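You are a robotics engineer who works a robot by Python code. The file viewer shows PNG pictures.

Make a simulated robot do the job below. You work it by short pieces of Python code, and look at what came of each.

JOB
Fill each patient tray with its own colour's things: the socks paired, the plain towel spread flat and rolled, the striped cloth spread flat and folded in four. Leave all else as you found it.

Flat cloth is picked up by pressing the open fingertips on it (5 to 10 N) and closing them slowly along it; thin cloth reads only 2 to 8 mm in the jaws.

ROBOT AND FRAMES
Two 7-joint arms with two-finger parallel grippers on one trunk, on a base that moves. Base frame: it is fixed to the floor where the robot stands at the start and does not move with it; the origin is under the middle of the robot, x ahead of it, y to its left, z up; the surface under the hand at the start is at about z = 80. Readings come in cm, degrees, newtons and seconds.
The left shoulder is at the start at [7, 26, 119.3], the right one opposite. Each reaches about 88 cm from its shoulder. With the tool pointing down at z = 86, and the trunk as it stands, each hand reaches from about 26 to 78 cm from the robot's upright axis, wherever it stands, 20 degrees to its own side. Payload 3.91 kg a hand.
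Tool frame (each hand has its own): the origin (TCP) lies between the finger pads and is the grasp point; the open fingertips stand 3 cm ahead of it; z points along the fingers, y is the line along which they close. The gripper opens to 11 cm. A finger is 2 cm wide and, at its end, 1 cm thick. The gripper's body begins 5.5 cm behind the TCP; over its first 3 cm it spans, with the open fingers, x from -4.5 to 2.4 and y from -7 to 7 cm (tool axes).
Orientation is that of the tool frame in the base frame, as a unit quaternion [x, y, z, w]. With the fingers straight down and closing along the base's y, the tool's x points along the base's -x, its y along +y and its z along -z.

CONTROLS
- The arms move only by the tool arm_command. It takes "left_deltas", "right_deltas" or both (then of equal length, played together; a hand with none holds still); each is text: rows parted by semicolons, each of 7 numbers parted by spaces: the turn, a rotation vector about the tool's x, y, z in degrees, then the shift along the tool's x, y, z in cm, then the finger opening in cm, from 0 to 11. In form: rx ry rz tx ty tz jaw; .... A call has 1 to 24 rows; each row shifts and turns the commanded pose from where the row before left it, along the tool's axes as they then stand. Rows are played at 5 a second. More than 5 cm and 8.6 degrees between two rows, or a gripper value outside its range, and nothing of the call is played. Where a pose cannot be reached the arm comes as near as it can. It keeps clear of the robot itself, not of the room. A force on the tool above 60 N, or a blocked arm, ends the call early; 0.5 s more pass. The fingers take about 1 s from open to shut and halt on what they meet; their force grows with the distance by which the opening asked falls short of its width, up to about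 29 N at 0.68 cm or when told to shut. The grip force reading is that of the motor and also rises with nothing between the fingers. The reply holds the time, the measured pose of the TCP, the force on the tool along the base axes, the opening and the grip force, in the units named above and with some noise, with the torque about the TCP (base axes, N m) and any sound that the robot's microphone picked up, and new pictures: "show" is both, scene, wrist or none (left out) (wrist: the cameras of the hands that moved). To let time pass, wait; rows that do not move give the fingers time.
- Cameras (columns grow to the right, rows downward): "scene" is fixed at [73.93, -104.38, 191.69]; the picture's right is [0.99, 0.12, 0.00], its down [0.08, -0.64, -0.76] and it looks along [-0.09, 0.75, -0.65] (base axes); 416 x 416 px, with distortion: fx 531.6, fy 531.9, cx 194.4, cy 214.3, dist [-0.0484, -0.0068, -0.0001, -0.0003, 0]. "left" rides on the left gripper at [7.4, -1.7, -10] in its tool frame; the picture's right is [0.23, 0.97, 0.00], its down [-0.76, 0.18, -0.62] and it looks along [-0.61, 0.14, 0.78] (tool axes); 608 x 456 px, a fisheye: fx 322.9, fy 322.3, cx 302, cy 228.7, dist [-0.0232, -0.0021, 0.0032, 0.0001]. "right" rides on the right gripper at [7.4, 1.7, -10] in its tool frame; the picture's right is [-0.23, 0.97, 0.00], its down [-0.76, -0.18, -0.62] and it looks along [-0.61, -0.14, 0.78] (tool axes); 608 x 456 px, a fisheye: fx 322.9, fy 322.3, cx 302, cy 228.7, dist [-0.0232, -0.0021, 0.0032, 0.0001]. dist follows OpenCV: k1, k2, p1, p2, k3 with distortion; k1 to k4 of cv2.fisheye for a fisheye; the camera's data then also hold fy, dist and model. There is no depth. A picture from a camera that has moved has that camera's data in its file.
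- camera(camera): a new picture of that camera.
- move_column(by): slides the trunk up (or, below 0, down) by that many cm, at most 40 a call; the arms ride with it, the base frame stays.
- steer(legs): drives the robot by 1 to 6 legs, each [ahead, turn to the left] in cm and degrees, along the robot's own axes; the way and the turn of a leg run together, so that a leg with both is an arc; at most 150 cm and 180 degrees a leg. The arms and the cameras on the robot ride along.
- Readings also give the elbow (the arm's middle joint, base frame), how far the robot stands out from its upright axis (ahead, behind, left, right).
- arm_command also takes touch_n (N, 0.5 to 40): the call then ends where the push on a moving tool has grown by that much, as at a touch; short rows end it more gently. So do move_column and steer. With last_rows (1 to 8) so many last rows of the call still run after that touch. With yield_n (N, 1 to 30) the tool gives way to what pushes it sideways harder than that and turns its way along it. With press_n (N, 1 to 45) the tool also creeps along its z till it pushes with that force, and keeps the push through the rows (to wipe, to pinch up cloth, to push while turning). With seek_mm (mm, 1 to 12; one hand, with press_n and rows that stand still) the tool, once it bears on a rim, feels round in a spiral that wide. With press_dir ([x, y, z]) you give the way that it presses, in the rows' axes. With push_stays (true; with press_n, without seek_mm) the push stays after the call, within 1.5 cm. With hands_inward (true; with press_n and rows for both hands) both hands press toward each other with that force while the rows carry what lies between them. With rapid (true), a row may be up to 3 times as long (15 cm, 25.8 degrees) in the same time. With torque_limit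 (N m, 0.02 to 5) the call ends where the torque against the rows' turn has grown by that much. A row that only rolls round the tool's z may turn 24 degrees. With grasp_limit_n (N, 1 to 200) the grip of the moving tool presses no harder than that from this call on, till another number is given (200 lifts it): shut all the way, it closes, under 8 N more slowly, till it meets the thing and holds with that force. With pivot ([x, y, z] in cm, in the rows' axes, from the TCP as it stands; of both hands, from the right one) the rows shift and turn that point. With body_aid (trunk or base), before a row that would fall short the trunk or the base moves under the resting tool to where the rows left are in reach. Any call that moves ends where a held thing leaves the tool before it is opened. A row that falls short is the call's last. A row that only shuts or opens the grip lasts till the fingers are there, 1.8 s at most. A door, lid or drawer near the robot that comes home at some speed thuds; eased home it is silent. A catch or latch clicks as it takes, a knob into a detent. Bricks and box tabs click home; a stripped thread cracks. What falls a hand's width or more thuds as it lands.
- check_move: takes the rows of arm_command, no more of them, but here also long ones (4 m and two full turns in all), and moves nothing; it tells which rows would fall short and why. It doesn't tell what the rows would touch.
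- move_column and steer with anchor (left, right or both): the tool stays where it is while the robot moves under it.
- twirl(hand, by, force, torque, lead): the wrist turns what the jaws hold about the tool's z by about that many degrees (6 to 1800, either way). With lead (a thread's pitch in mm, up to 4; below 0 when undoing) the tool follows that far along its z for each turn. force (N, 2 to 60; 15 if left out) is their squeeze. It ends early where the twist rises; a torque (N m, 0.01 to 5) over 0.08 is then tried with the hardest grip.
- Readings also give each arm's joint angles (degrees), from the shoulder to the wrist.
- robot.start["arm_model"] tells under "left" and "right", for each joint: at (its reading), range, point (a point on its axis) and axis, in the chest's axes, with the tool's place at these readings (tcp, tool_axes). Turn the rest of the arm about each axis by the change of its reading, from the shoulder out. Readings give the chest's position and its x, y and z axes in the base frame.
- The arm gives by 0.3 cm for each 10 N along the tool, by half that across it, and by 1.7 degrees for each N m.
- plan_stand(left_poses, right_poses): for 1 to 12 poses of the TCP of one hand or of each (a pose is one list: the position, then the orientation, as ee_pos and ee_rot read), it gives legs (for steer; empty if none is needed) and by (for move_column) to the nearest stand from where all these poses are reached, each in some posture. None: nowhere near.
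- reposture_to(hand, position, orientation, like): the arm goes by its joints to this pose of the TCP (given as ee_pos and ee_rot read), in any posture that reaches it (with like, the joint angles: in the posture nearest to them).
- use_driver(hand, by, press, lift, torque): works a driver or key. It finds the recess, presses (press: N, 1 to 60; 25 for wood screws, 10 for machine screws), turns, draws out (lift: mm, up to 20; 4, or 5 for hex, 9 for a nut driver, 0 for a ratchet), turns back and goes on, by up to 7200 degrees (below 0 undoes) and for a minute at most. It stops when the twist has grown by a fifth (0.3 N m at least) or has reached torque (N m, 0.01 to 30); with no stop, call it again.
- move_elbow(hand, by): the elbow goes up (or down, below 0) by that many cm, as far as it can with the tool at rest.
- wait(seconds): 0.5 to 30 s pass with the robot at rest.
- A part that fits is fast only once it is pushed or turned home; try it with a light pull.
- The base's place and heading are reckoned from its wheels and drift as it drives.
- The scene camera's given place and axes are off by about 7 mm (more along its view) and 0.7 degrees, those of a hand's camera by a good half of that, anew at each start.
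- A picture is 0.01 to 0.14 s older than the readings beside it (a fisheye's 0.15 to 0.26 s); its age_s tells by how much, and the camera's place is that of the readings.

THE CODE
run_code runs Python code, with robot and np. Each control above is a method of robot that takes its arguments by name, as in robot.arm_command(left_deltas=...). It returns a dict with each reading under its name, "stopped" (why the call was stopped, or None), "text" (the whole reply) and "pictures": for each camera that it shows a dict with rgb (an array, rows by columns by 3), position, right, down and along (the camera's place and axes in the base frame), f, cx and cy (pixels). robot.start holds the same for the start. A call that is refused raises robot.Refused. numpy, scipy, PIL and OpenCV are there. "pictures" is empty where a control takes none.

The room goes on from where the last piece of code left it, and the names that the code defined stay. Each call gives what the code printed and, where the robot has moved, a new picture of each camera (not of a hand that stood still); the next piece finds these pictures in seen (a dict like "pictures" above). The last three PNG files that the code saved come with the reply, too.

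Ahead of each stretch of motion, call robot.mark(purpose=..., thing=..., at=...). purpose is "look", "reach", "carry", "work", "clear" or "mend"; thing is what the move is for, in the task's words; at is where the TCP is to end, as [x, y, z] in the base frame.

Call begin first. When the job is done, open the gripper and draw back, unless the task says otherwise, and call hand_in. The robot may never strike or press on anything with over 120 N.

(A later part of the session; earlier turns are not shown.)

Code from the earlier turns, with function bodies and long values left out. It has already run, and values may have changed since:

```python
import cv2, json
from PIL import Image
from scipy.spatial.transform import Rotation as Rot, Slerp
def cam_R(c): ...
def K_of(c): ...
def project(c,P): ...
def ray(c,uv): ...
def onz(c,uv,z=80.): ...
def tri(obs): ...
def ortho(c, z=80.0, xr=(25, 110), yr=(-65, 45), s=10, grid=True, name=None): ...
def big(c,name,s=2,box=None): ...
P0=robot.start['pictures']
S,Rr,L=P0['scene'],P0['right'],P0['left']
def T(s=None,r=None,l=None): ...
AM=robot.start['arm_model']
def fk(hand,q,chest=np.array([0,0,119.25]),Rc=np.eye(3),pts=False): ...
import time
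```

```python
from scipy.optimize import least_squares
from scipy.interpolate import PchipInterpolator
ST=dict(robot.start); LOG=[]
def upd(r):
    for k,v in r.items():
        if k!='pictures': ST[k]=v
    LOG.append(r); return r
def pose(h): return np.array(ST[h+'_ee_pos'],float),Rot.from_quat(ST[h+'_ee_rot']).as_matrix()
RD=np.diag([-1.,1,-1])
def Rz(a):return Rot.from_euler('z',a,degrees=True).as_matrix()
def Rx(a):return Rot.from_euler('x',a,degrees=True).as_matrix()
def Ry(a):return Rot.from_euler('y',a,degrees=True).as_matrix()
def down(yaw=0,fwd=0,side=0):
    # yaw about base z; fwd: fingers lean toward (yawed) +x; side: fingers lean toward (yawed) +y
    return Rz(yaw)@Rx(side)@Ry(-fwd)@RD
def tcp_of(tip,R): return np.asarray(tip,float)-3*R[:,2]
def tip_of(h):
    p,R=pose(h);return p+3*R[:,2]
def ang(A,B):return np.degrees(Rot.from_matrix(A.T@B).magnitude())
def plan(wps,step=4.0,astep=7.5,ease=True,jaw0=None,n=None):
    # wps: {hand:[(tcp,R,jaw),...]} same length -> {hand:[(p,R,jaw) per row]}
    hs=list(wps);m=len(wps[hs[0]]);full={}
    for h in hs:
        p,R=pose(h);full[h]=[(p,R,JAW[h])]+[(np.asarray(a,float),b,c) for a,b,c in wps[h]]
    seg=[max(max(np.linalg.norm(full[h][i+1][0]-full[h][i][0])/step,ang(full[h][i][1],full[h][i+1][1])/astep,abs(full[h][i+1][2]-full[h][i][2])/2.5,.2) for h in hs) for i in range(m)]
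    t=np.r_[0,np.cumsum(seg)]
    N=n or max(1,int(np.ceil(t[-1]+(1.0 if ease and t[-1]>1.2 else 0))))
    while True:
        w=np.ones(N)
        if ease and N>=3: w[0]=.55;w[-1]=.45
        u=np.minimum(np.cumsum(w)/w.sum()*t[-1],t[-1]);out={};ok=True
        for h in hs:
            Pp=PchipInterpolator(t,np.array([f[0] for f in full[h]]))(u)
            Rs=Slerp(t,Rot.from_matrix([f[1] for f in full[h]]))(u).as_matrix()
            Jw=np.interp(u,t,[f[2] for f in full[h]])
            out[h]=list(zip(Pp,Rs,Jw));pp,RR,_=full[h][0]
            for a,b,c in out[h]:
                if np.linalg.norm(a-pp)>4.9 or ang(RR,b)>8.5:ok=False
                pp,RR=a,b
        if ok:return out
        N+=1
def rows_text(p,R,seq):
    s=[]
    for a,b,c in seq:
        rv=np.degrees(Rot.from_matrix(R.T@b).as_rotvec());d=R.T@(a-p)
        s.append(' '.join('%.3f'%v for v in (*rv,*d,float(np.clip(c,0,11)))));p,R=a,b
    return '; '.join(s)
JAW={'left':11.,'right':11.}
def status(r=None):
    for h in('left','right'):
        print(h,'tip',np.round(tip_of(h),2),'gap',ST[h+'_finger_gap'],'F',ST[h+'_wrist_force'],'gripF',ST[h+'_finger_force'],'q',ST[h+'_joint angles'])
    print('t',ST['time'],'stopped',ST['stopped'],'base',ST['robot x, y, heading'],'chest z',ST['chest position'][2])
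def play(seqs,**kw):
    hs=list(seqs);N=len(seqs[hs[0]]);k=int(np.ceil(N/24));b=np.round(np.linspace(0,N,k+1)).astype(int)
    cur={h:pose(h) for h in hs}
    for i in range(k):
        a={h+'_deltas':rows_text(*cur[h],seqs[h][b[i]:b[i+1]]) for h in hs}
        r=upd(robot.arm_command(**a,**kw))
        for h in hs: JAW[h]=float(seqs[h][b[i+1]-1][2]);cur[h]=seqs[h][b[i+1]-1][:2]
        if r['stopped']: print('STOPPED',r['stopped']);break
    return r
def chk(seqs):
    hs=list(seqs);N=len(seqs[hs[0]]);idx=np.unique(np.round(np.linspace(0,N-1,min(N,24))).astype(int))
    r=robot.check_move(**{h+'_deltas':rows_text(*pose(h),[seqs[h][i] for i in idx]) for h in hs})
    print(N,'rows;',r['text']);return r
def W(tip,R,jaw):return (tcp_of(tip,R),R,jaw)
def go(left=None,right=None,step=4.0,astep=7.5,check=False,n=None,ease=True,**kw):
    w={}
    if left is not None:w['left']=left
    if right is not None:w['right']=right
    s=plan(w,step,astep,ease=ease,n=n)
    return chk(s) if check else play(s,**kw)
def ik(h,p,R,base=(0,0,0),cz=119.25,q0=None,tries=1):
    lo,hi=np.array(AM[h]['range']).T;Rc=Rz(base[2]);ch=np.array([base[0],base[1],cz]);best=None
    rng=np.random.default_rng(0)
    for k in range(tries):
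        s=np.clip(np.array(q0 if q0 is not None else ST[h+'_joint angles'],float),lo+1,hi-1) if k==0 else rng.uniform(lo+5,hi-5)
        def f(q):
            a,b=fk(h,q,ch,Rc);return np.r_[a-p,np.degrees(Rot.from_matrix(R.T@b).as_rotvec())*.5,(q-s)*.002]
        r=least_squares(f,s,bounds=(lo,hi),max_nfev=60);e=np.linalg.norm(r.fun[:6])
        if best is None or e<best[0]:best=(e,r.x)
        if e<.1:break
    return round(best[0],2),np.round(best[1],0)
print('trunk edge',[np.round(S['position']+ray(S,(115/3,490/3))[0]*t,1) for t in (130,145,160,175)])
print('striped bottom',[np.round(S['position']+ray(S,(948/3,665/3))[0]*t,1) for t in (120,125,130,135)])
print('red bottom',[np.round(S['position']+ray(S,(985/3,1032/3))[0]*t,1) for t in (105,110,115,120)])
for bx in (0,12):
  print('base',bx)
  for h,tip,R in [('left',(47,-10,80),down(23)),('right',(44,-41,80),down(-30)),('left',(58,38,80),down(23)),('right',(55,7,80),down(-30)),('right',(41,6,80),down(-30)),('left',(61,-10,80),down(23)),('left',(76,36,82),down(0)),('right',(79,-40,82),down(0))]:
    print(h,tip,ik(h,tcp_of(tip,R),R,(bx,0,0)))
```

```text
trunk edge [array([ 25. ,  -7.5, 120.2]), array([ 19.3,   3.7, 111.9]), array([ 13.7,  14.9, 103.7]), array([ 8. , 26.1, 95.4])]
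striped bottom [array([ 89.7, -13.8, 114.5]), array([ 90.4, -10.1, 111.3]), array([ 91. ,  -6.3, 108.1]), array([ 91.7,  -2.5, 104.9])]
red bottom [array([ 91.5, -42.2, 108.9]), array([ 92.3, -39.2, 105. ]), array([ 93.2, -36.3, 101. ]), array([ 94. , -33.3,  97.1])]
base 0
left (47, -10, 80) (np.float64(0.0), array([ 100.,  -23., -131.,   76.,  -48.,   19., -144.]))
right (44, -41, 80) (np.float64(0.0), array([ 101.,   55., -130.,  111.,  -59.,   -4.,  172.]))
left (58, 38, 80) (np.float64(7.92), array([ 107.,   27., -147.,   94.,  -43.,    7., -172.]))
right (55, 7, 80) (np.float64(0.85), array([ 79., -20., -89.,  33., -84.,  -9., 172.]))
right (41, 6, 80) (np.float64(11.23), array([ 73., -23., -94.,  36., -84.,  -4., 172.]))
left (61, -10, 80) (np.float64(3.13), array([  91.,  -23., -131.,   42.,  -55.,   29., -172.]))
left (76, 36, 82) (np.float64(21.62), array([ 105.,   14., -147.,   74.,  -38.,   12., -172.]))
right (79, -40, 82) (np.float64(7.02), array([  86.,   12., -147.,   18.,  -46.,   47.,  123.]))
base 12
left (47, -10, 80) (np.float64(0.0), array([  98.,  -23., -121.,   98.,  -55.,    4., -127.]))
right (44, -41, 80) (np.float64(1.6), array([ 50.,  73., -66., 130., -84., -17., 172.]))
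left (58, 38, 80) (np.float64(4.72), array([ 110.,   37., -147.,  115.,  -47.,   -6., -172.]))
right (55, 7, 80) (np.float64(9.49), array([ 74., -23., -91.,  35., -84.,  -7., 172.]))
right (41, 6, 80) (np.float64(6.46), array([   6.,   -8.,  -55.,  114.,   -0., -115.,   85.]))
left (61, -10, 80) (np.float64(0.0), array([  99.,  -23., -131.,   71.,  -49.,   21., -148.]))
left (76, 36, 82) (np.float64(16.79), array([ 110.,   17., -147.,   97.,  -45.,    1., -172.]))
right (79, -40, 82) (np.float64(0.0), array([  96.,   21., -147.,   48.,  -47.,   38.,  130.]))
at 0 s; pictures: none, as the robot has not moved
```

```python
# fast batched kinematics
def _rodr(a,th):
    Kx=np.array([[0,-a[2],a[1]],[a[2],0,-a[0]],[-a[1],a[0],0]])
    return np.eye(3)+np.sin(th)[:,None,None]*Kx+(1-np.cos(th))[:,None,None]*(Kx@Kx)
def fkb(h,Q):
    m=AM[h];n=len(Q);R=np.tile(np.eye(3),(n,1,1));t=np.zeros((n,3));P=[];J=[]
    for i in range(7):
        a=np.array(m['axis'][i],float);a/=np.linalg.norm(a);p=np.array(m['point'][i],float)
        P.append(R@p+t);J.append(R@a);Ri=_rodr(a,np.radians(Q[:,i]-m['at'][i]))
        t=t+np.einsum('nij,nj->ni',R,p-Ri@p);R=R@Ri
    return R@np.array(m['tcp'])+t,R@np.array(m['tool_axes']).T,np.stack(P,1),np.stack(J,1)
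def ikb(h,p,R,base=(0,0,0),cz=119.25,n=150,Q0=None,it=40,seed=0):
    lo,hi=np.array(AM[h]['range']).T;Rc=Rz(base[2]);ch=np.array([base[0],base[1],cz])
    p=Rc.T@(np.asarray(p)-ch);R=Rc.T@R
    Q=np.random.default_rng(seed).uniform(lo,hi,(n,7)) if Q0 is None else np.array(Q0,float).reshape(-1,7)
    for k in range(it):
        a,b,P,J=fkb(h,Q)
        e=np.c_[p-a,Rot.from_matrix(R@b.transpose(0,2,1)).as_rotvec()*25]
        Jm=np.concatenate([np.cross(J,a[:,None]-P),J*25],2).transpose(0,2,1)
        for _ in range(2):
            dq=np.einsum('nji,nj->ni',Jm,np.linalg.solve(Jm@Jm.transpose(0,2,1)+np.eye(6)*(6 if k<it-12 else .5),e[...,None])[...,0])
            blk=((Q<=lo+1e-6)&(dq<0))|((Q>=hi-1e-6)&(dq>0));Jm=Jm*(~blk)[:,None,:]
        dq=np.degrees(dq);dq*=np.minimum(1,25/np.maximum(np.abs(dq).max(1),1e-9))[:,None]
        Q=np.clip(Q+dq,lo,hi)
    a,b,P,J=fkb(h,Q);e=np.linalg.norm(np.c_[p-a,Rot.from_matrix(R@b.transpose(0,2,1)).as_rotvec()*25],axis=1)
    ok=e<.15;mg=np.minimum(Q-lo,hi-Q).min(1)
    return Q[ok],mg[ok],P[ok,3]@Rc.T+ch
def fam(h,tip,R,base=(0,0,0),cz=119.25,zmin=92):
    Q,mg,E=ikb(h,tcp_of(tip,R),R,base,cz);s=''
    for nm,sel in(('J7-',Q[:,6]<-90),('J7mid',abs(Q[:,6])<=90),('J7+',Q[:,6]>90)):
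        sel=sel&(E[:,2]>zmin)
        if sel.any():
            i=np.flatnonzero(sel)[np.argmax(mg[sel])];s+=f' | m{mg[i]:.0f} q{np.round(Q[i]).astype(int).tolist()} ez{E[i,2]:.0f}'
    return s or ' none'
t0=time.time()
for bx in (0,12):
  print('base',bx)
  for h,tip,yaw in [('left',(47,-10,80),23),('right',(44,-41,80),-30),('left',(58,38,80),23),('right',(55,7,80),-30),('right',(41,6,80),-30),('left',(61,-10,80),23),('left',(76,36,82),0),('right',(79,-40,82),0)]:
    for fl in (0,180): print(h,tip,yaw+fl,fam(h,tip,down(yaw+fl),(bx,0,0)))
print(time.time()-t0)
```

```text
base 0
left (47, -10, 80) 23  | m6 q[86, -17, -106, 69, -75, 2, -161] ez116
left (47, -10, 80) 203  | m6 q[84, -17, -104, 68, -77, -1, 18] ez115
right (44, -41, 80) -30  | m7 q[107, -3, 140, 112, 38, 0, -161] ez128 | m4 q[83, 60, -100, 109, -75, -9, 168] ez116
right (44, -41, 80) 150  | m21 q[98, 57, -124, 110, -63, -5, -9] ez121
left (58, 38, 80) 23  | m12 q[94, -11, 121, 78, 61, 10, -135] ez120 | m18 q[94, 38, -122, 78, -62, 9, 154] ez120
left (58, 38, 80) 203  | m21 q[94, 38, -121, 77, -63, 9, -26] ez120
right (55, 7, 80) -30  | m4 q[91, -19, -122, 55, -63, 19, -162] ez118 | m2 q[42, -21, -41, 63, 38, -112, 38] ez95
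right (55, 7, 80) 150  | m2 q[41, -21, -38, 65, 30, -112, -136] ez95 | m6 q[83, -17, -102, 46, -78, 2, 4] ez114
right (41, 6, 80) -30  | m12 q[90, -11, -111, 93, -69, -1, -136] ez118
right (41, 6, 80) 150  | m12 q[90, -11, -111, 93, -69, -1, 44] ez118
left (61, -10, 80) 23  none
left (61, -10, 80) 203  none
left (76, 36, 82) 0  none
left (76, 36, 82) 180  none
right (79, -40, 82) 0  none
right (79, -40, 82) 180  none
base 12
left (47, -10, 80) 23  | m5 q[84, -18, -104, 94, -78, -7, -135] ez115
left (47, -10, 80) 203  | m5 q[84, -18, -104, 94, -78, -7, 45] ez115
right (44, -41, 80) -30  none
right (44, -41, 80) 150  | m11 q[101, -1, 132, 133, 50, -18, -1] ez124
left (58, 38, 80) 23  | m4 q[107, -6, 143, 110, 37, 1, -163] ez128 | m7 q[83, 54, -100, 107, -76, -9, 165] ez116
left (58, 38, 80) 203  | m22 q[97, 51, -123, 108, -62, -4, -12] ez121
right (55, 7, 80) -30  | m11 q[88, -12, -109, 86, -72, -1, -142] ez117
right (55, 7, 80) 150  | m11 q[88, -12, -108, 86, -72, -1, 38] ez117
right (41, 6, 80) -30  | m3 q[94, -20, -115, 113, -64, -7, -110] ez120
right (41, 6, 80) 150  | m6 q[85, -17, -107, 112, -77, -10, 68] ez115
left (61, -10, 80) 23  | m5 q[86, -18, -108, 63, -74, 4, -165] ez116
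left (61, -10, 80) 203  | m5 q[84, -18, -103, 61, -77, 0, 13] ez115
left (76, 36, 82) 0  | m15 q[91, -8, 116, 56, 69, 15, -141] ez119 | m1 q[43, 7, 7, 71, 0, -114, -10] ez94 | m20 q[94, 27, -124, 59, -64, 19, 125] ez120
left (76, 36, 82) 180  | m0 q[45, 4, 19, 69, -27, -115, -172] ez95 | m21 q[94, 27, -125, 59, -63, 20, -54] ez120 | m1 q[43, 7, 7, 71, 0, -114, 170] ez94
right (79, -40, 82) 0  | m9 q[86, 8, 117, 23, 75, 23, -125] ez115 | m13 q[60, 15, 21, 34, -68, -102, 45] ez104 | m18 q[91, 21, -129, 37, -64, 31, 113] ez118
right (79, -40, 82) 180  | m15 q[61, 15, 19, 32, -69, -100, -133] ez104 | m18 q[91, 5, 129, 37, 64, 31, 40] ez118 | m14 q[61, 8, -7, 33, 68, -101, 108] ez104
1.732039213180542
at 0 s; pictures: none, as the robot has not moved
```

```python
def f2(h,tip,R,base=(0,0,0),cz=119.25):
    Q,mg,E=ikb(h,tcp_of(tip,R),R,base,cz,n=200)
    sel=(Q[:,2]<-50)&(Q[:,0]>40)&(Q[:,4]<20)
    if not sel.any():return 'none'
    i=np.flatnonzero(sel)[np.argmax(mg[sel])];return f'm{mg[i]:.0f} q{np.round(Q[i]).astype(int).tolist()} elbow{np.round(E[i]).astype(int).tolist()}'
for bx in (8,10):
  print('base',bx)
  for h,tip,yaw in [('left',(47,-10,80),203),('right',(44,-41,80),150),('left',(58,38,80),203),('right',(55,7,80),150),('right',(41,6,80),150),('left',(61,-10,80),203),('left',(76,36,82),180),('right',(79,-40,82),180),('right',(79,-20,82),180),('left',(76,15,82),180)]:
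    print(h,tip,yaw,f2(h,tip,down(yaw),(bx,0,0)))
ortho(Rr,80.4,(32,76),(-52,-2),20,name='a.png');ortho(L,80.4,(32,76),(-5,45),20,name='b.png');ortho(Rr,80.4,(32,76),(-5,45),20,name='c.png')
```

```text
base 8
left (47, -10, 80) 203 m7 q[84, -16, -104, 87, -77, -5, 36] elbow[50, 13, 115]
right (44, -41, 80) 150 m18 q[99, 64, -128, 126, -63, -13, -3] elbow[34, -59, 120]
left (58, 38, 80) 203 m23 q[97, 47, -123, 99, -61, 0, -16] elbow[43, 52, 121]
right (55, 7, 80) 150 m11 q[87, -12, -107, 76, -73, 1, 29] elbow[51, -15, 116]
right (41, 6, 80) 150 m9 q[87, -14, -108, 106, -74, -7, 60] elbow[51, -14, 117]
left (61, -10, 80) 203 m2 q[82, -21, -99, 43, -80, -1, -2] elbow[49, 9, 114]
left (76, 36, 82) 180 m16 q[89, 16, -126, 32, -68, 30, -67] elbow[52, 34, 117]
right (79, -40, 82) 180 none
right (79, -20, 82) 180 none
left (76, 15, 82) 180 m17 q[90, -4, -130, 33, -66, 32, -46] elbow[53, 21, 117]
base 10
left (47, -10, 80) 203 m6 q[85, -17, -106, 91, -76, -5, 41] elbow[52, 12, 116]
right (44, -41, 80) 150 m15 q[95, 67, -122, 129, -67, -15, -2] elbow[34, -60, 119]
left (58, 38, 80) 203 m22 q[97, 49, -123, 104, -62, -2, -14] elbow[44, 53, 121]
right (55, 7, 80) 150 m11 q[88, -12, -109, 82, -72, 1, 34] elbow[53, -15, 117]
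right (41, 6, 80) 150 m8 q[87, -15, -108, 109, -75, -9, 64] elbow[53, -13, 116]
left (61, -10, 80) 203 m4 q[82, -19, -100, 53, -80, -1, 5] elbow[51, 11, 114]
left (76, 36, 82) 180 m20 q[93, 23, -126, 49, -64, 24, -58] elbow[53, 38, 119]
right (79, -40, 82) 180 m3 q[88, 14, -144, 23, -59, 47, -65] elbow[54, -33, 115]
right (79, -20, 82) 180 m16 q[89, -1, -131, 30, -66, 34, -52] elbow[55, -23, 117]
left (76, 15, 82) 180 m19 q[92, 2, -124, 48, -65, 24, -40] elbow[55, 25, 119]
at 0 s; pictures: a.png, b.png, c.png
```

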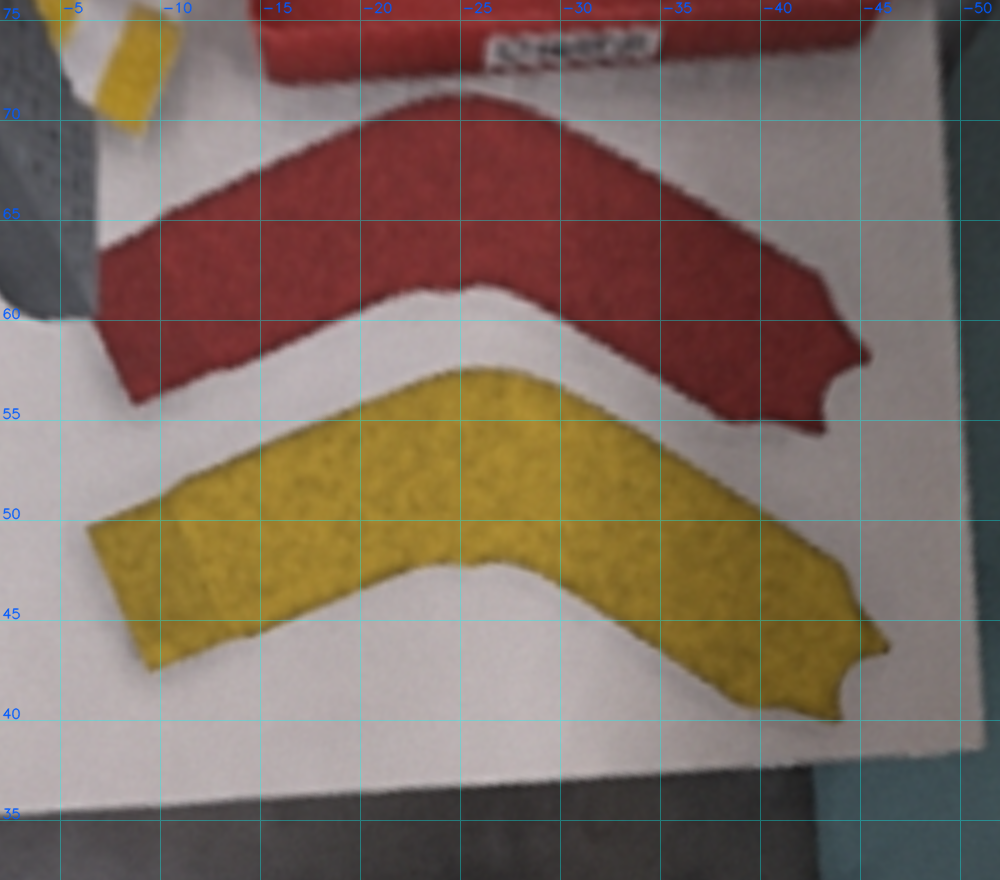

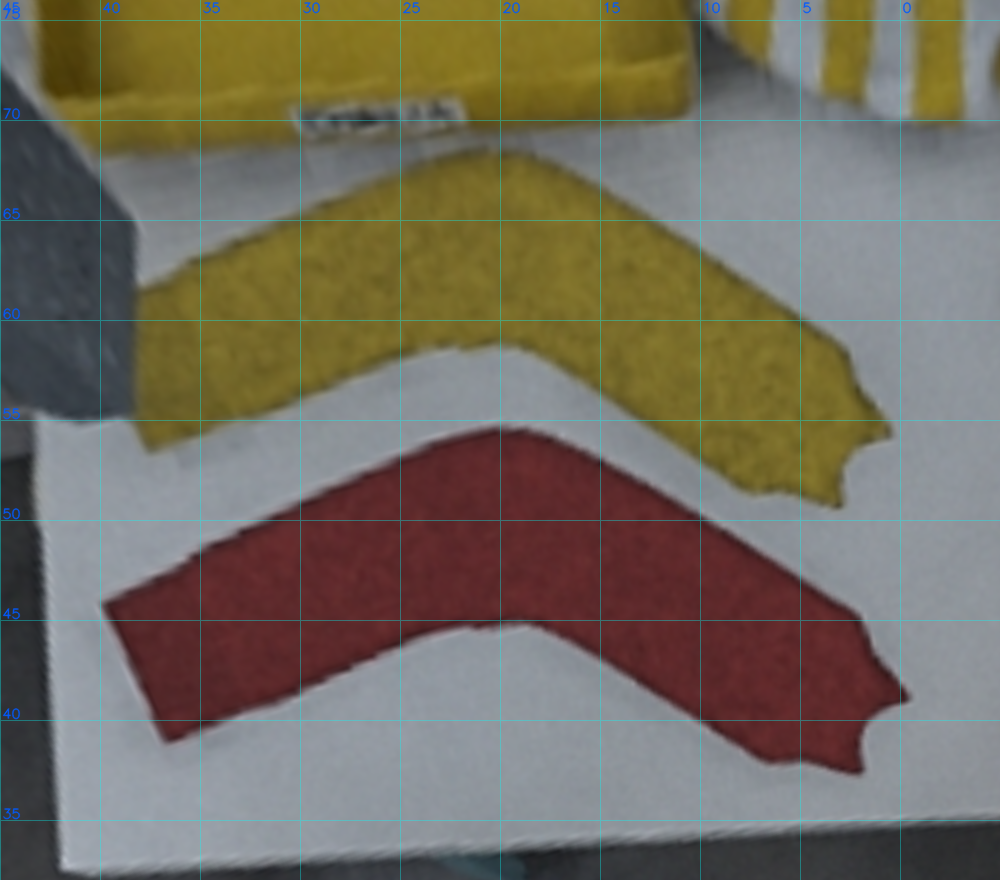

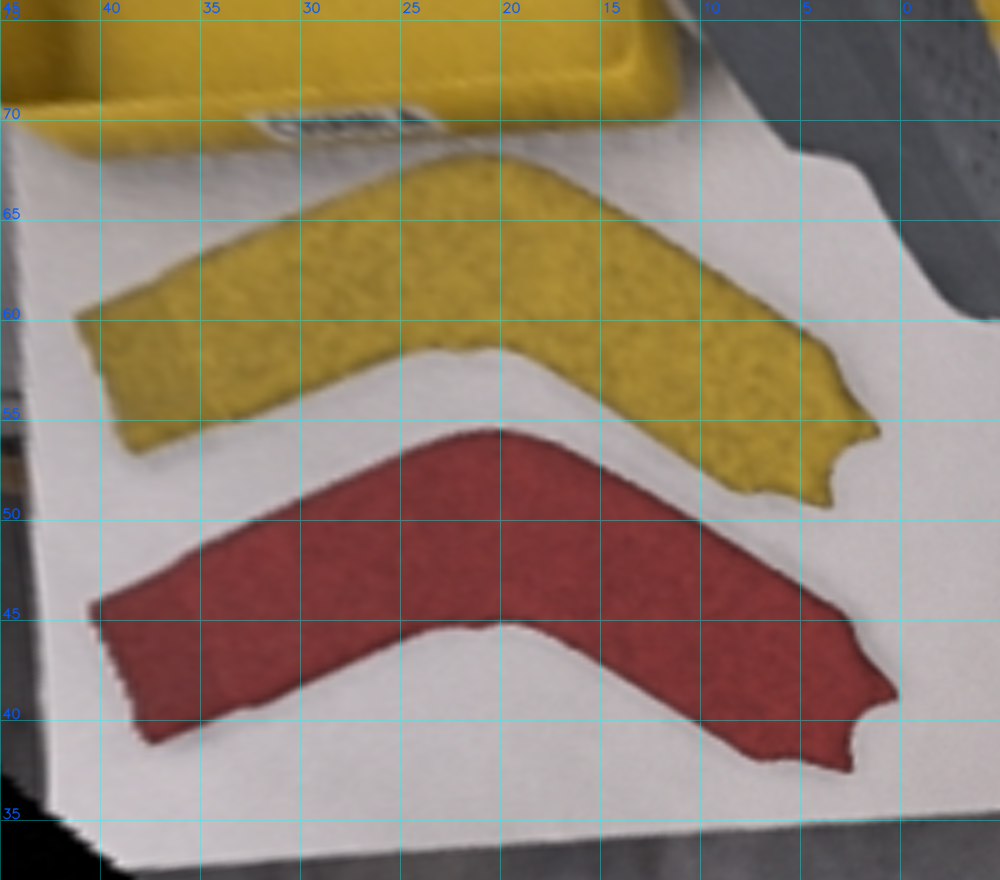

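```python
big(Rr,'a.png',4,(0,0,260,380)); big(L,'b.png',5,(0,100,120,340)); big(S,'c.png',3,(0,340,416,416))
for z in (100,105,110,115,120):
    print(z,'scene edge',np.round(onz(S,[(5,381),(200,388),(370,398)],z)[:,:2],1).tolist(),'right edge',np.round(onz(Rr,[(5,20),(65,140),(130,240),(180,305)],z)[:,:2],1).tolist())
print('leaflet corner',T((405,1238),(100,519)),T((405,1238),(235,556)))
```

```text
100 scene edge [[30.1, -52.3], [68.1, -48.8], [100.6, -47.2]] right edge [[12.5, -62.4], [35.6, -59.7], [55.8, -58.1], [73.4, -57.2]]
105 scene edge [[32.4, -55.1], [68.4, -51.9], [99.1, -50.3]] right edge [[15.1, -57.0], [35.1, -54.7], [52.5, -53.3], [67.7, -52.5]]
110 scene edge [[34.8, -57.9], [68.7, -54.9], [97.7, -53.4]] right edge [[17.6, -51.7], [34.5, -49.7], [49.2, -48.5], [62.0, -47.8]]
115 scene edge [[37.2, -60.8], [69.1, -57.9], [96.2, -56.5]] right edge [[20.2, -46.3], [33.9, -44.7], [45.9, -43.7], [56.4, -43.2]]
120 scene edge [[39.6, -63.6], [69.4, -61.0], [94.8, -59.7]] right edge [[22.7, -40.9], [33.4, -39.7], [42.7, -38.9], [50.7, -38.5]]
leaflet corner (array([ 53.7, -63.3, 111. ]), [5.39, 5.39]) (array([ 57.9, -59. , 106.8]), [0.02, 0.02])
at 0 s; pictures: a.png, b.png, c.png
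```

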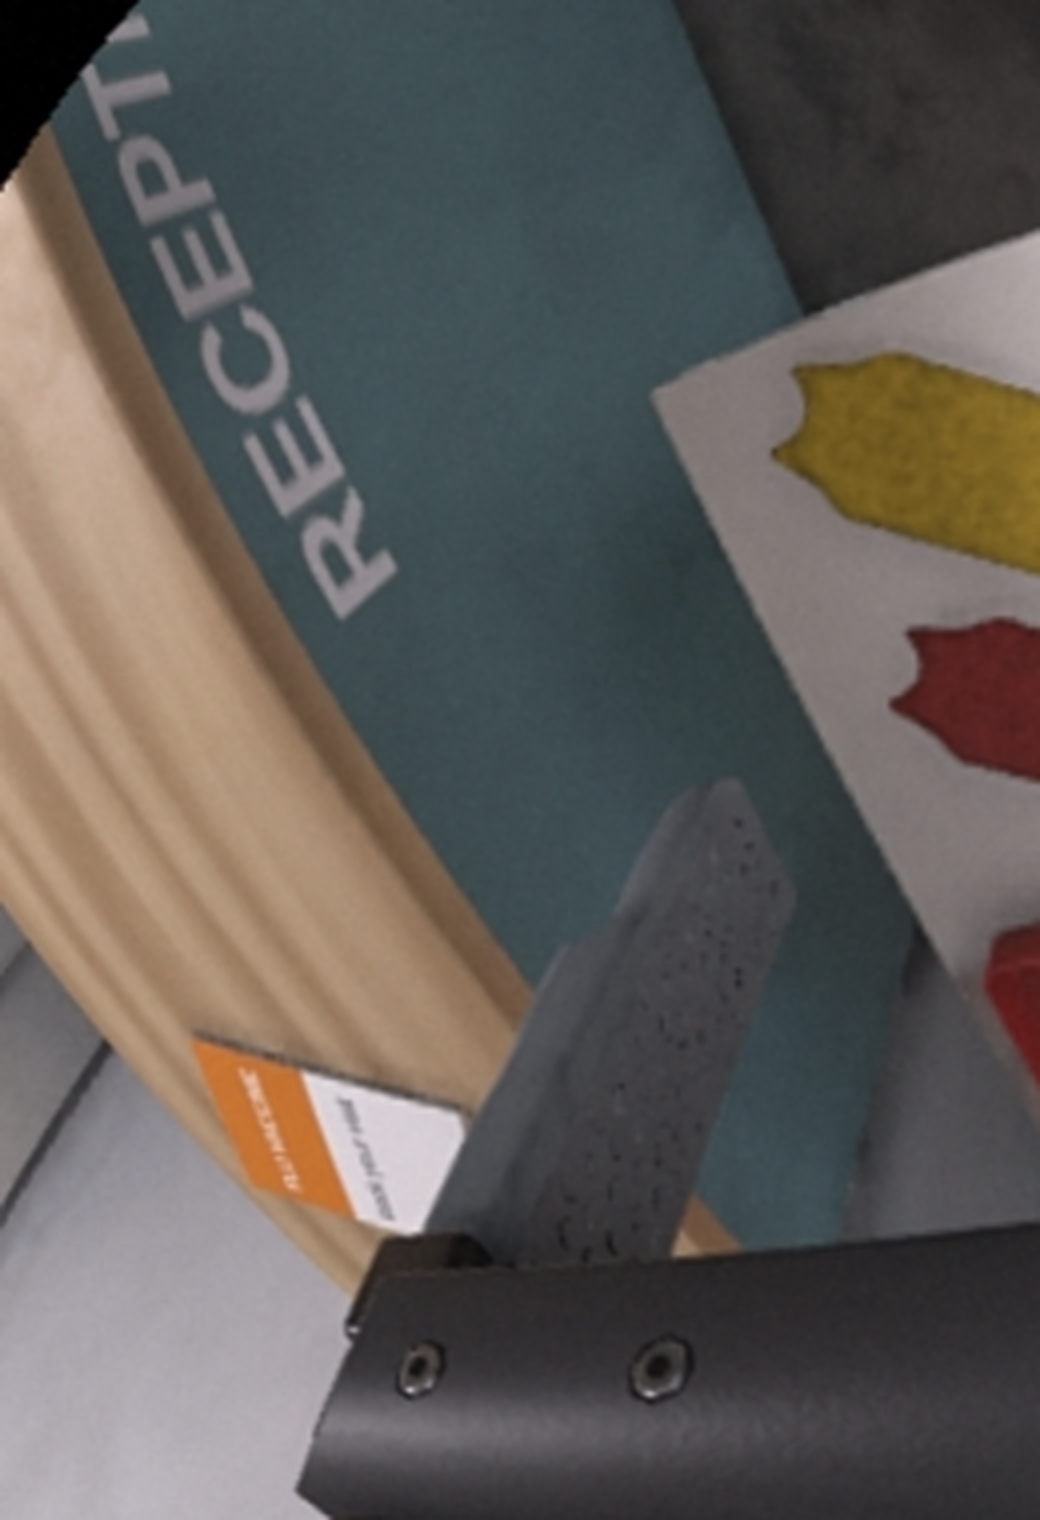

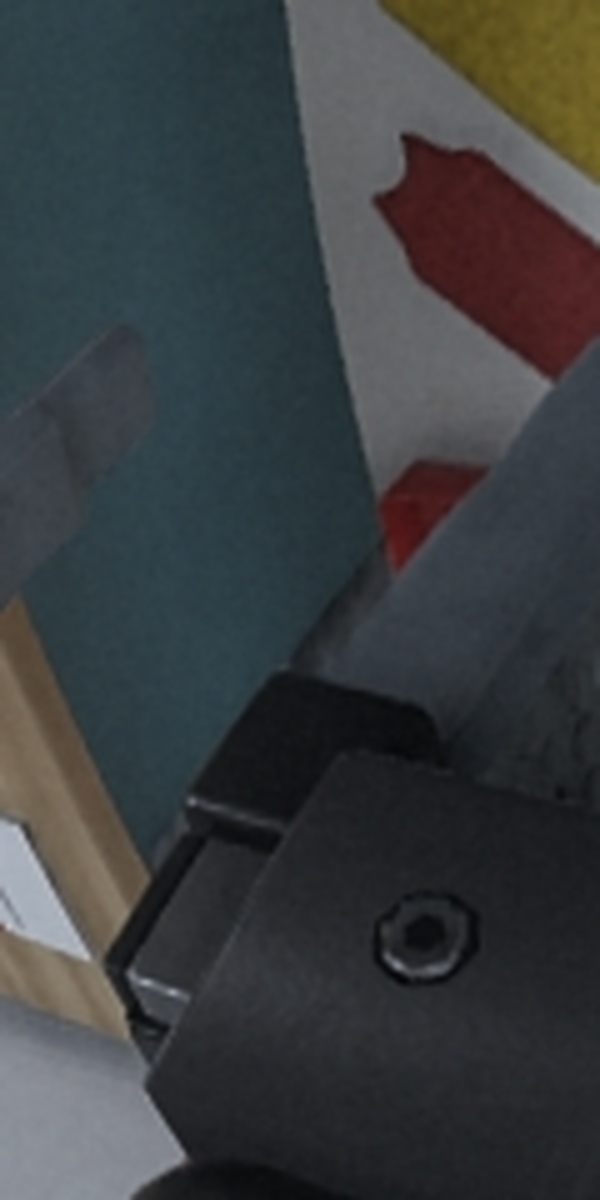

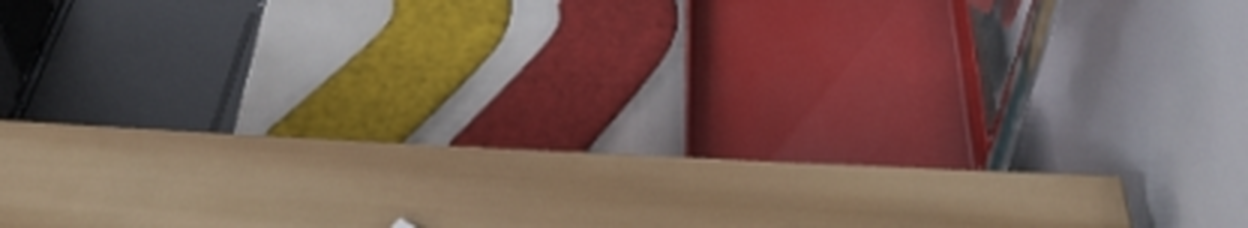

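```python
def plan(wps,step=4.0,astep=7.5,ease=True,n=None,rapid=False):
    hs=list(wps);m=len(wps[hs[0]]);full={}
    for h in hs:
        p,R=pose(h);full[h]=[(p,R,JAW[h])]+[(np.asarray(a,float),b,c) for a,b,c in wps[h]]
    seg=[max(max(np.linalg.norm(full[h][i+1][0]-full[h][i][0])/step,ang(full[h][i][1],full[h][i+1][1])/astep,abs(full[h][i+1][2]-full[h][i][2])/2.5,.2) for h in hs) for i in range(m)]
    t=np.r_[0,np.cumsum(seg)]
    N=n or max(1,int(np.ceil(t[-1]+(1.0 if ease and t[-1]>1.2 else 0))))
    k=3 if rapid else 1
    while True:
        w=np.ones(N)
        if ease and N>=3: w[0]=.55;w[-1]=.45
        u=np.minimum(np.cumsum(w)/w.sum()*t[-1],t[-1]);out={};ok=True
        for h in hs:
            Pp=PchipInterpolator(t,np.array([f[0] for f in full[h]]))(u)
            Rs=Slerp(t,Rot.from_matrix([f[1] for f in full[h]]))(u).as_matrix()
            Jw=np.interp(u,t,[f[2] for f in full[h]])
            out[h]=list(zip(Pp,Rs,Jw));pp,RR,_=full[h][0]
            for a,b,c in out[h]:
                if np.linalg.norm(a-pp)>4.9*k or ang(RR,b)>8.5*k:ok=False
                pp,RR=a,b
        if ok:return out
        N+=1
def go(left=None,right=None,step=4.0,astep=7.5,check=False,n=None,ease=True,**kw):
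    w={}
    if left is not None:w['left']=left
    if right is not None:w['right']=right
    s=plan(w,step,astep,ease=ease,n=n,rapid=kw.get('rapid',False))
    return chk(s) if check else play(s,**kw)
def mark(p,t,at): robot.mark(purpose=p,thing=t,at=[round(float(v),1) for v in at])
mark('reach','yellow sock',(47.5,-11.4,83))
r=upd(robot.steer(legs=[[11,3.3]]));print(r['text'])
wl=[W((45,1,112),down(105),7.5),W((47.5,-11.4,91),down(203),4.5)]
wr=[W((47,-32,110),down(76),7.5),W((44.4,-40.8,91),down(148),4.5)]
go(wl,wr,astep=11,rapid=True,check=True)
```

```text
time: 1.8
left_ee_pos: [41.41, 7.31, 134.17]
left_ee_rot: [-0.029, 1.0, 0.001, 0.001]
left_wrist_force: [-0.3, 0.1, 0.1]
left_ft_torque: [0.0, -0.03, 0.01]
left_finger_gap: 11.0
left_finger_force: 0.0
left_joint angles: [169.6, 8.5, -112.7, 103.8, -52.9, 73.7, -164.9]
left_elbow: [24.1, 29.9, 156.3]
right_ee_pos: [50.64, -21.73, 127.2]
right_ee_rot: [-0.029, 1.0, 0.0, 0.0]
right_wrist_force: [0.0, -0.1, 0.3]
right_ft_torque: [0.0, 0.02, -0.01]
right_finger_gap: 11.0
right_finger_force: 0.0
right_joint angles: [159.6, 29.8, -120.6, 113.8, -77.1, 56.5, 163.8]
right_elbow: [33.6, -41.0, 150.7]
trunk travel left (down, up): [-70.3, 23.7]
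robot x, y, heading: [10.61, 0.04, 3.6]
stands out: [44.0, 28.0, 36.0, 50.0]
chest position: [10.58, 0.27, 119.26]
chest axes: [[0.9983, 0.0585, 0.0013], [-0.0585, 0.9983, 0.0002], [-0.0013, -0.0003, 1.0]]
20 rows; every row is in reach
at 2 s; pictures: scene, right, left
```

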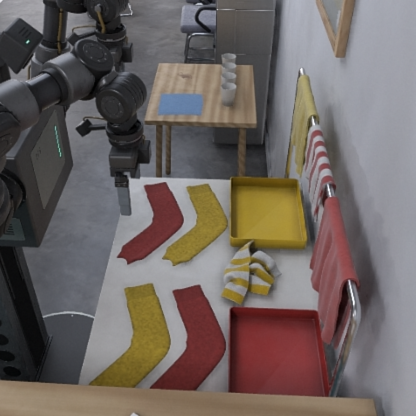

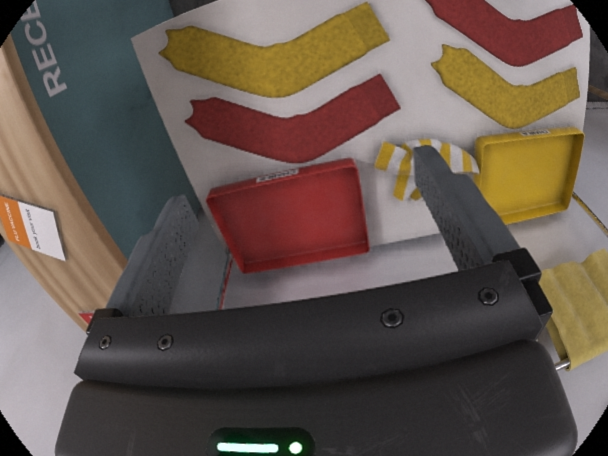

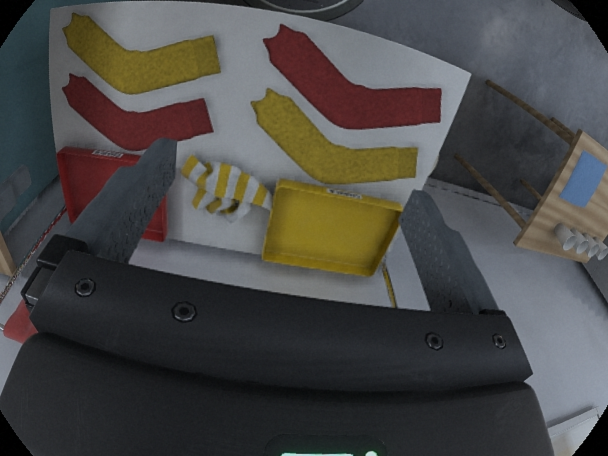

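```python
P1=dict(seen);PICS=[P0,P1]
mark('reach','yellow sock',(47.5,-11.4,83))
r=go(wl,wr,astep=11,rapid=True);status();print(ST['right_elbow'],ST['left_elbow'])
```

```text
left tip [ 47.62 -11.4   90.97] gap 4.6 F [-0.2, 0.0, 0.0] gripF 0.2 q [108.9, -23.2, -107.0, 93.8, -64.1, 15.6, 47.8]
right tip [ 44.51 -40.81  90.95] gap 4.6 F [-0.1, 0.1, 0.6] gripF 0.0 q [131.4, 72.8, -138.3, 141.1, -76.4, 0.8, 8.9]
t 6.3 stopped None base [10.61, 0.04, 3.6] chest z 119.26
[32.7, -60.1, 126.2] [49.2, 10.9, 129.3]
at 6 s; pictures: scene, right, left
```

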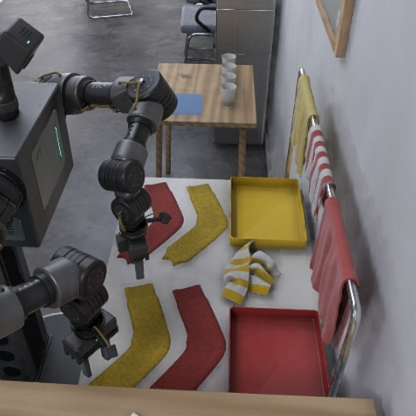

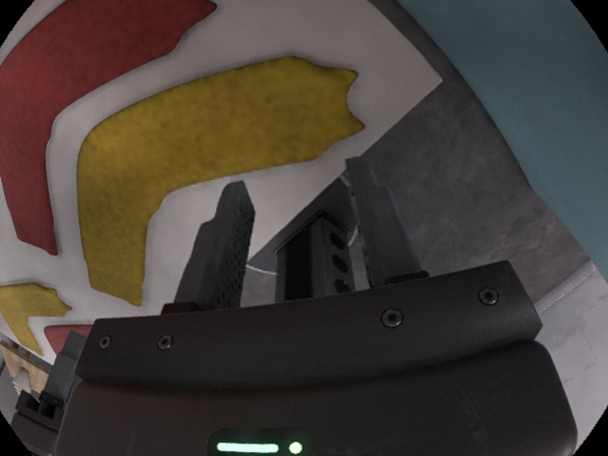

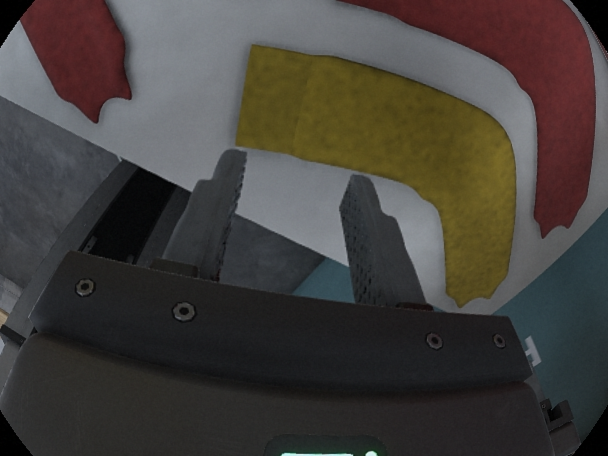

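```python
P2=dict(seen);PICS.append(P2)
ortho(P2['left'],80.5,(32,66),(-50,10),18,name='a.png');ortho(P2['right'],80.5,(32,66),(-54,6),18,name='b.png')
print(tri([(P2['left'],(251,44)),(P1['right'],(388,39)),(P1['left'],(219,72))]))
print(tri([(P2['left'],(236,145)),(P1['right'],(367,2)),(P1['left'],(214,35))]))
print(tri([(P2['right'],(443,80)),(P1['right'],(131,37)),(P1['left'],(51,8))]))
print(tri([(P2['right'],(358,72)),(P1['right'],(159,53)),(P2['left'],(488,301))]))
```

```text
(array([49.46905764, -6.32959972, 80.85828097]), [1.13, 0.35, 0.81])
(array([42.18221638, -9.26747971, 80.33878186]), [0.63, 0.12, 0.62])
(array([ 38.41753097, -51.27376456,  80.32585886]), [0.78, 0.12, 0.84])
(array([ 43.58004835, -46.18452028,  80.37000206]), [0.39, 0.29, 0.3])
at 6 s; pictures: a.png, b.png
```

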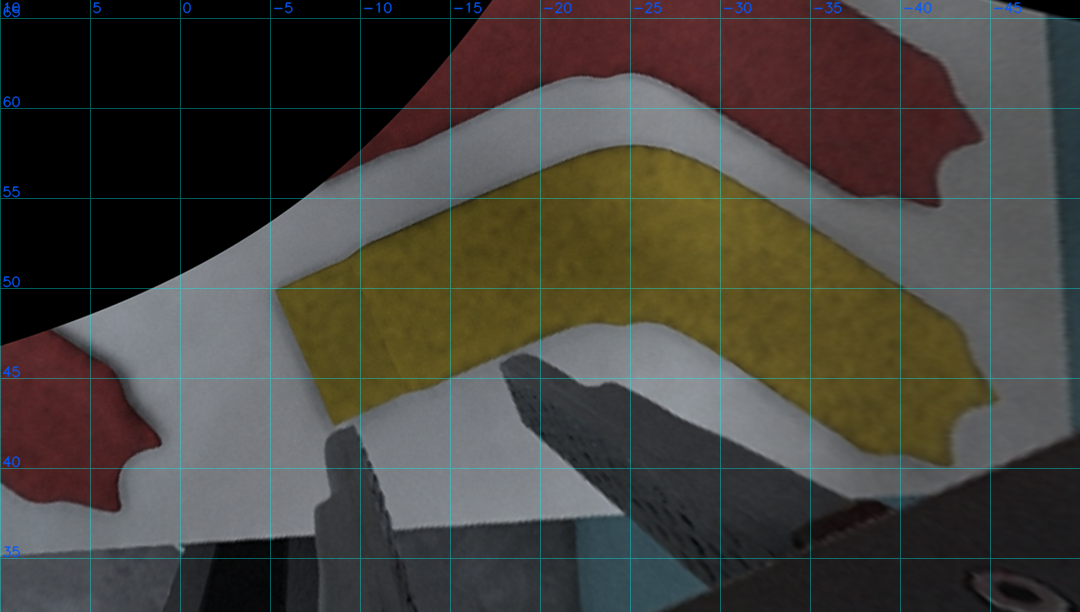

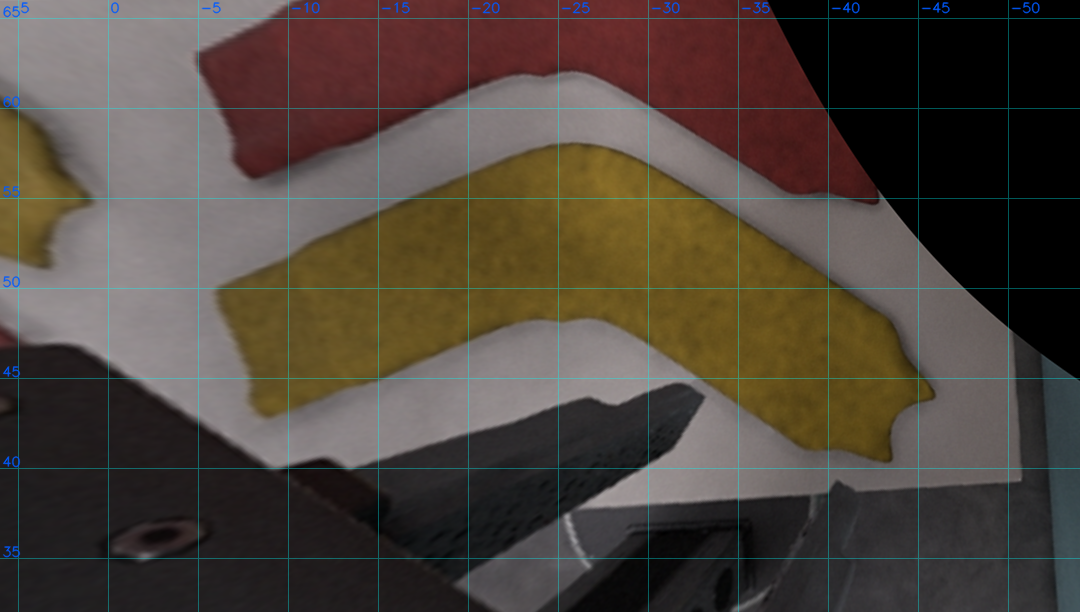

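```python
from scipy.spatial import cKDTree
from scipy import ndimage as ndi
def sat_map(rgb):
    a=rgb.astype(np.float32);a=cv2.GaussianBlur(a,(0,0),.7)
    return (a[...,0]-a[...,2])/(a[...,0]+a[...,2]+10)
def sock_pts(c):
    s=sat_map(c['rgb']);up=3
    a=cv2.resize(c['rgb'].astype(np.float32),None,fx=up,fy=up,interpolation=cv2.INTER_CUBIC)
    d=cv2.GaussianBlur(a[...,0]-a[...,2],(0,0),2.)
    m0=cv2.resize((s>.27).astype(np.uint8),None,fx=up,fy=up,interpolation=cv2.INTER_NEAREST)
    mi=cv2.erode(m0,np.ones((9,9),np.uint8)).astype(np.float32);mo=1-cv2.dilate(m0,np.ones((11,11),np.uint8)).astype(np.float32)
    g=lambda x:cv2.GaussianBlur(x,(0,0),8)
    thr=.5*(g(d*mi)/(g(mi)+1e-6)+g(d*mo)/(g(mo)+1e-6))
    m=((d>thr)&(g(mi)>.01)).astype(np.uint8)
    cs,_=cv2.findContours(m,cv2.RETR_LIST,cv2.CHAIN_APPROX_NONE)
    P=np.concatenate([k[:,0] for k in cs if len(k)>150]).astype(float)
    P=(P+.5)/up-.5;X=onz(c,P,80.4)
    ok=(X[:,0]>36)&(X[:,0]<67.5-X[:,1]*.06+1)&(X[:,1]>-48)&(X[:,1]<42.5)&(ray(c,P)[:,2]<-.55)
    ok&=(P[:,0]>4)&(P[:,1]>4)&(P[:,0]<c['rgb'].shape[1]-4)
    return P[ok]
CAL={k:np.zeros(6) for k in('left','right','scene')}
def cal(c,k,v=None):
    v=CAL[k] if v is None else v
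    Rm=cam_R(c);U,_,Vt=np.linalg.svd(Rm);Rm=U@Vt
    d=dict(c);d['position']=np.asarray(c['position'])+v[:3]@Rm
    Rn=Rot.from_rotvec(np.radians(v[3:])).as_matrix()@Rm
    d['right'],d['down'],d['along']=Rn;return d
views=[(k,P[k],sock_pts(P[k]),i) for i,P in enumerate(PICS) for k in P]
print([(k,len(p)) for k,_,p,_ in views])
def world(x):
    out=[]
    for k,c,p,i in views:
        j=['left','right','scene'].index(k);X=onz(cal(c,k,x[6*j:6*j+6]),p,80.4+x[18])[:,:2]
        if i==0 and k!='scene': X=X+x[19:21]+np.radians(x[21])*np.c_[-X[:,1],X[:,0]]
        out.append(X)
    return out
x=np.zeros(22);pri=np.r_[[.3]*3,[.3]*3,[.3]*3,[.3]*3,[.7]*3,[.6]*3,.3,.2,.2,.2]
for it in range(7):
    Wd=world(x);M=[]
    for a in range(len(Wd)):
        tr=cKDTree(Wd[a]);nb=tr.query(Wd[a],k=25)[1];Z=Wd[a][nb]-Wd[a][nb].mean(1,keepdims=True)
        nrm=np.linalg.eigh(np.einsum('nki,nkj->nij',Z,Z))[1][:,:,0]
        for b in range(len(Wd)):
            if a==b:continue
            ib=np.arange(0,len(Wd[b]),15);d,ia=tr.query(Wd[b][ib]);ok=d<(1.5 if it<2 else .5)
            M.append((a,b,ia[ok],ib[ok],nrm[ia[ok]]))
    def f(x):
        Wd=world(x);return np.r_[np.concatenate([((Wd[a][ia]-Wd[b][ib])*n).sum(1) for a,b,ia,ib,n in M])/.15,4*x/pri*.5]
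    rr=least_squares(f,x,loss='soft_l1',max_nfev=5);x=rr.x
print(np.round(x,2),np.median(abs(rr.fun))*.15)
im=np.full((900,2000,3),255,np.uint8)
for (k,c,p,i),X in zip(views,world(x)):
    col={'left':(255,0,0),'right':(0,150,0),'scene':(0,0,255)}[k]
    for u in X: cv2.circle(im,(int((48-u[1])*20),int((76-u[0])*20)),0,col,-1)
Image.fromarray(im).save('a.png')
```

```text
[('scene', 2683), ('right', 4358), ('left', 3989), ('scene', 2690), ('right', 4429), ('left', 4278), ('scene', 2659), ('right', 3255), ('left', 4490)]
[ 0.21  0.27  0.42  0.06 -0.65  0.22  0.28 -0.37 -0.26  0.71 -0.14  0.13
  0.09  0.21 -0.04 -0.04  0.04  0.01  0.04 -0.17  0.01 -0.01] 0.055850837409714534
at 6 s; pictures: a.png
```

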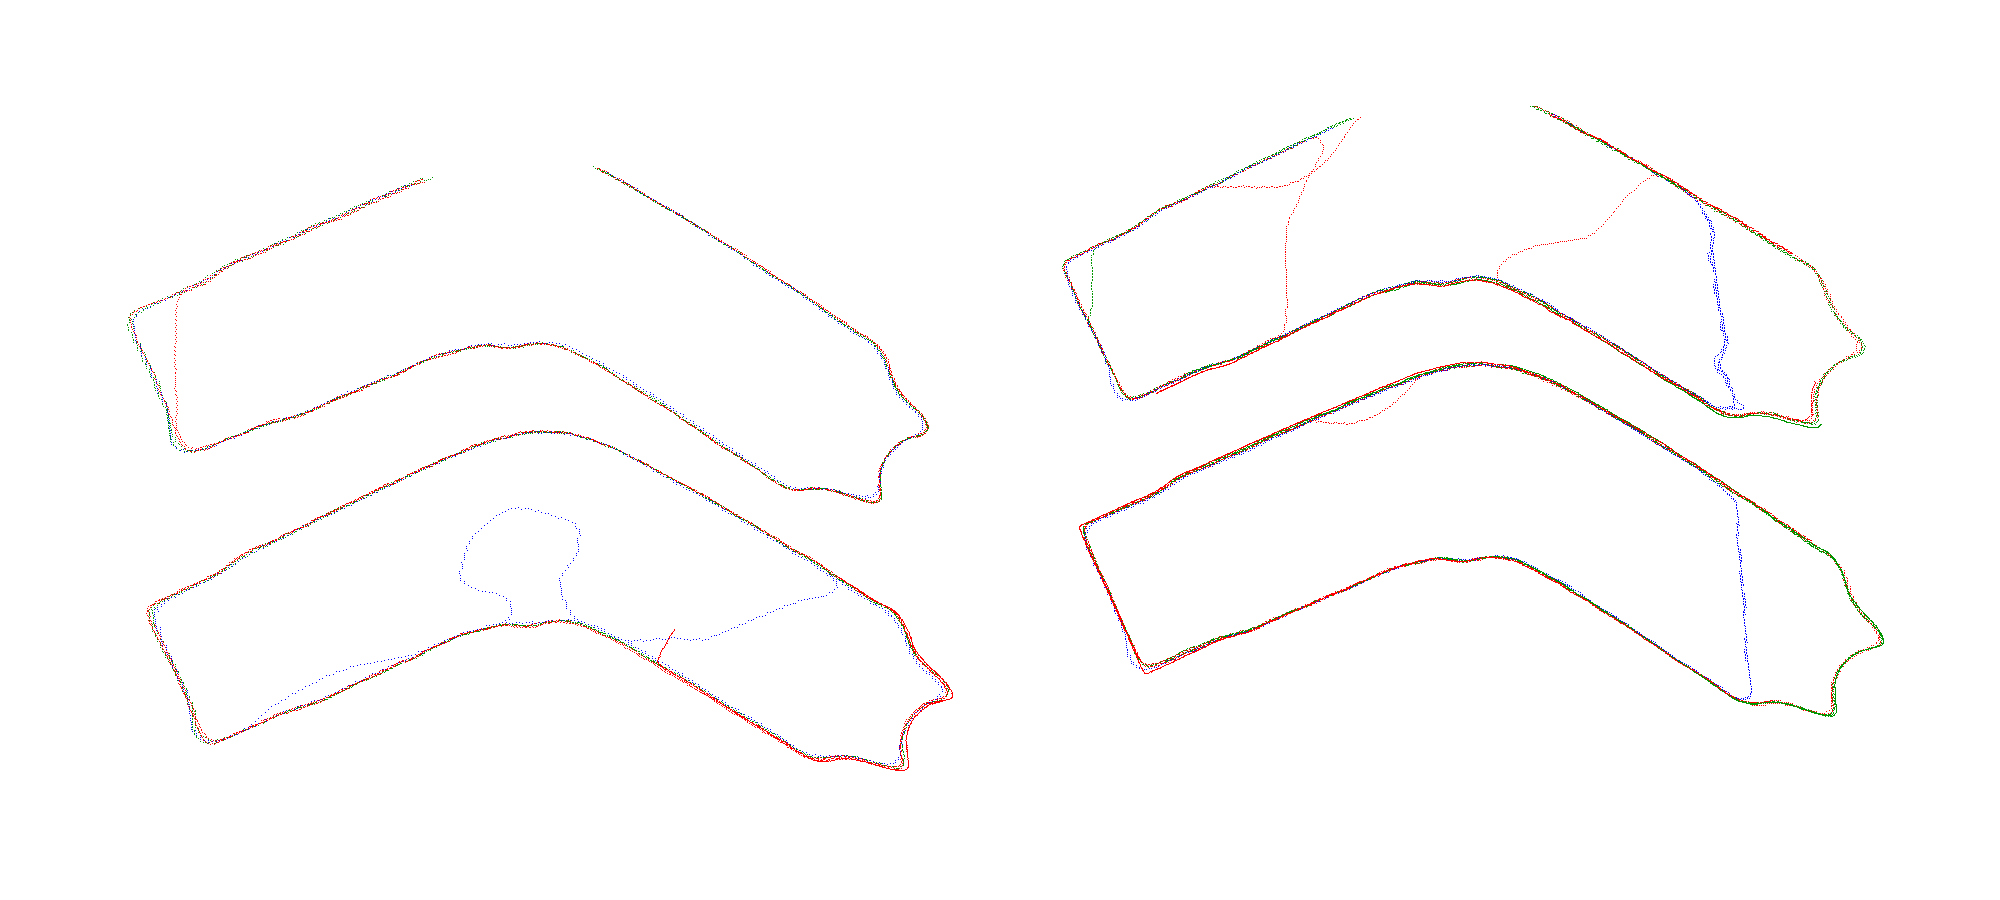

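```python
for j,k in enumerate(['left','right','scene']):CAL[k]=x[6*j:6*j+6].copy()
def C(P=None):
    P=seen if P is None else P
    return {k:cal(v,k) for k,v in P.items()}
def still(js): return '; '.join('0 0 0 0 0 0 %.2f'%j for j in js)
def jaws(hs,js,**kw):
    r=upd(robot.arm_command(**{h+'_deltas':still(js) for h in hs},**kw))
    for h in hs:JAW[h]=float(js[-1])
    return r
B=('left','right')
mark('reach','yellow sock',(47.5,-11.05,83))
go([W((47.5,-11.05,81.2),down(203),4.5)],[W((44.5,-40.5,81.2),down(148),4.5)]);status()
r=jaws(B,[4.5]*4,press_n=6);status();print(r['text'][-400:])
```

```text
left tip [ 47.52 -11.06  81.12] gap 4.6 F [-0.2, -0.3, 0.4] gripF 0.0 q [90.2, -23.6, -108.7, 86.6, -71.5, 1.4, 39.9]
right tip [ 44.53 -40.4   81.15] gap 4.6 F [0.5, 0.1, 0.2] gripF 0.1 q [101.1, 72.7, -127.3, 133.5, -67.6, -15.5, 2.1]
t 7.5 stopped None base [10.61, 0.03, 3.6] chest z 119.16
left tip [ 47.44 -11.08  80.45] gap 4.5 F [-0.4, -0.1, 0.2] gripF 0.1 q [89.4, -23.8, -109.4, 86.1, -71.1, 0.9, 39.6]
right tip [ 44.5  -40.4   80.52] gap 4.6 F [0.0, 0.2, 0.2] gripF 0.1 q [99.9, 72.5, -127.5, 132.9, -66.5, -16.4, 1.4]
t 9.2 stopped None base [10.61, 0.04, 3.6] chest z 119.16
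 [35.1, -59.7, 119.7]
left joints allow a turn about the tool's z of: [210.0, -130.0]
right joints allow a turn about the tool's z of: [170.0, -170.0]
trunk travel left (down, up): [-70.3, 23.7]
robot x, y, heading: [10.61, 0.04, 3.6]
stands out: [47.0, 28.0, 34.0, 69.0]
chest position: [10.74, 0.27, 119.16]
chest axes: [[0.9983, 0.0585, -0.0002], [-0.0585, 0.9983, 0.0003], [0.0002, -0.0003, 1.0]]
at 9 s; pictures: scene, right, left
```

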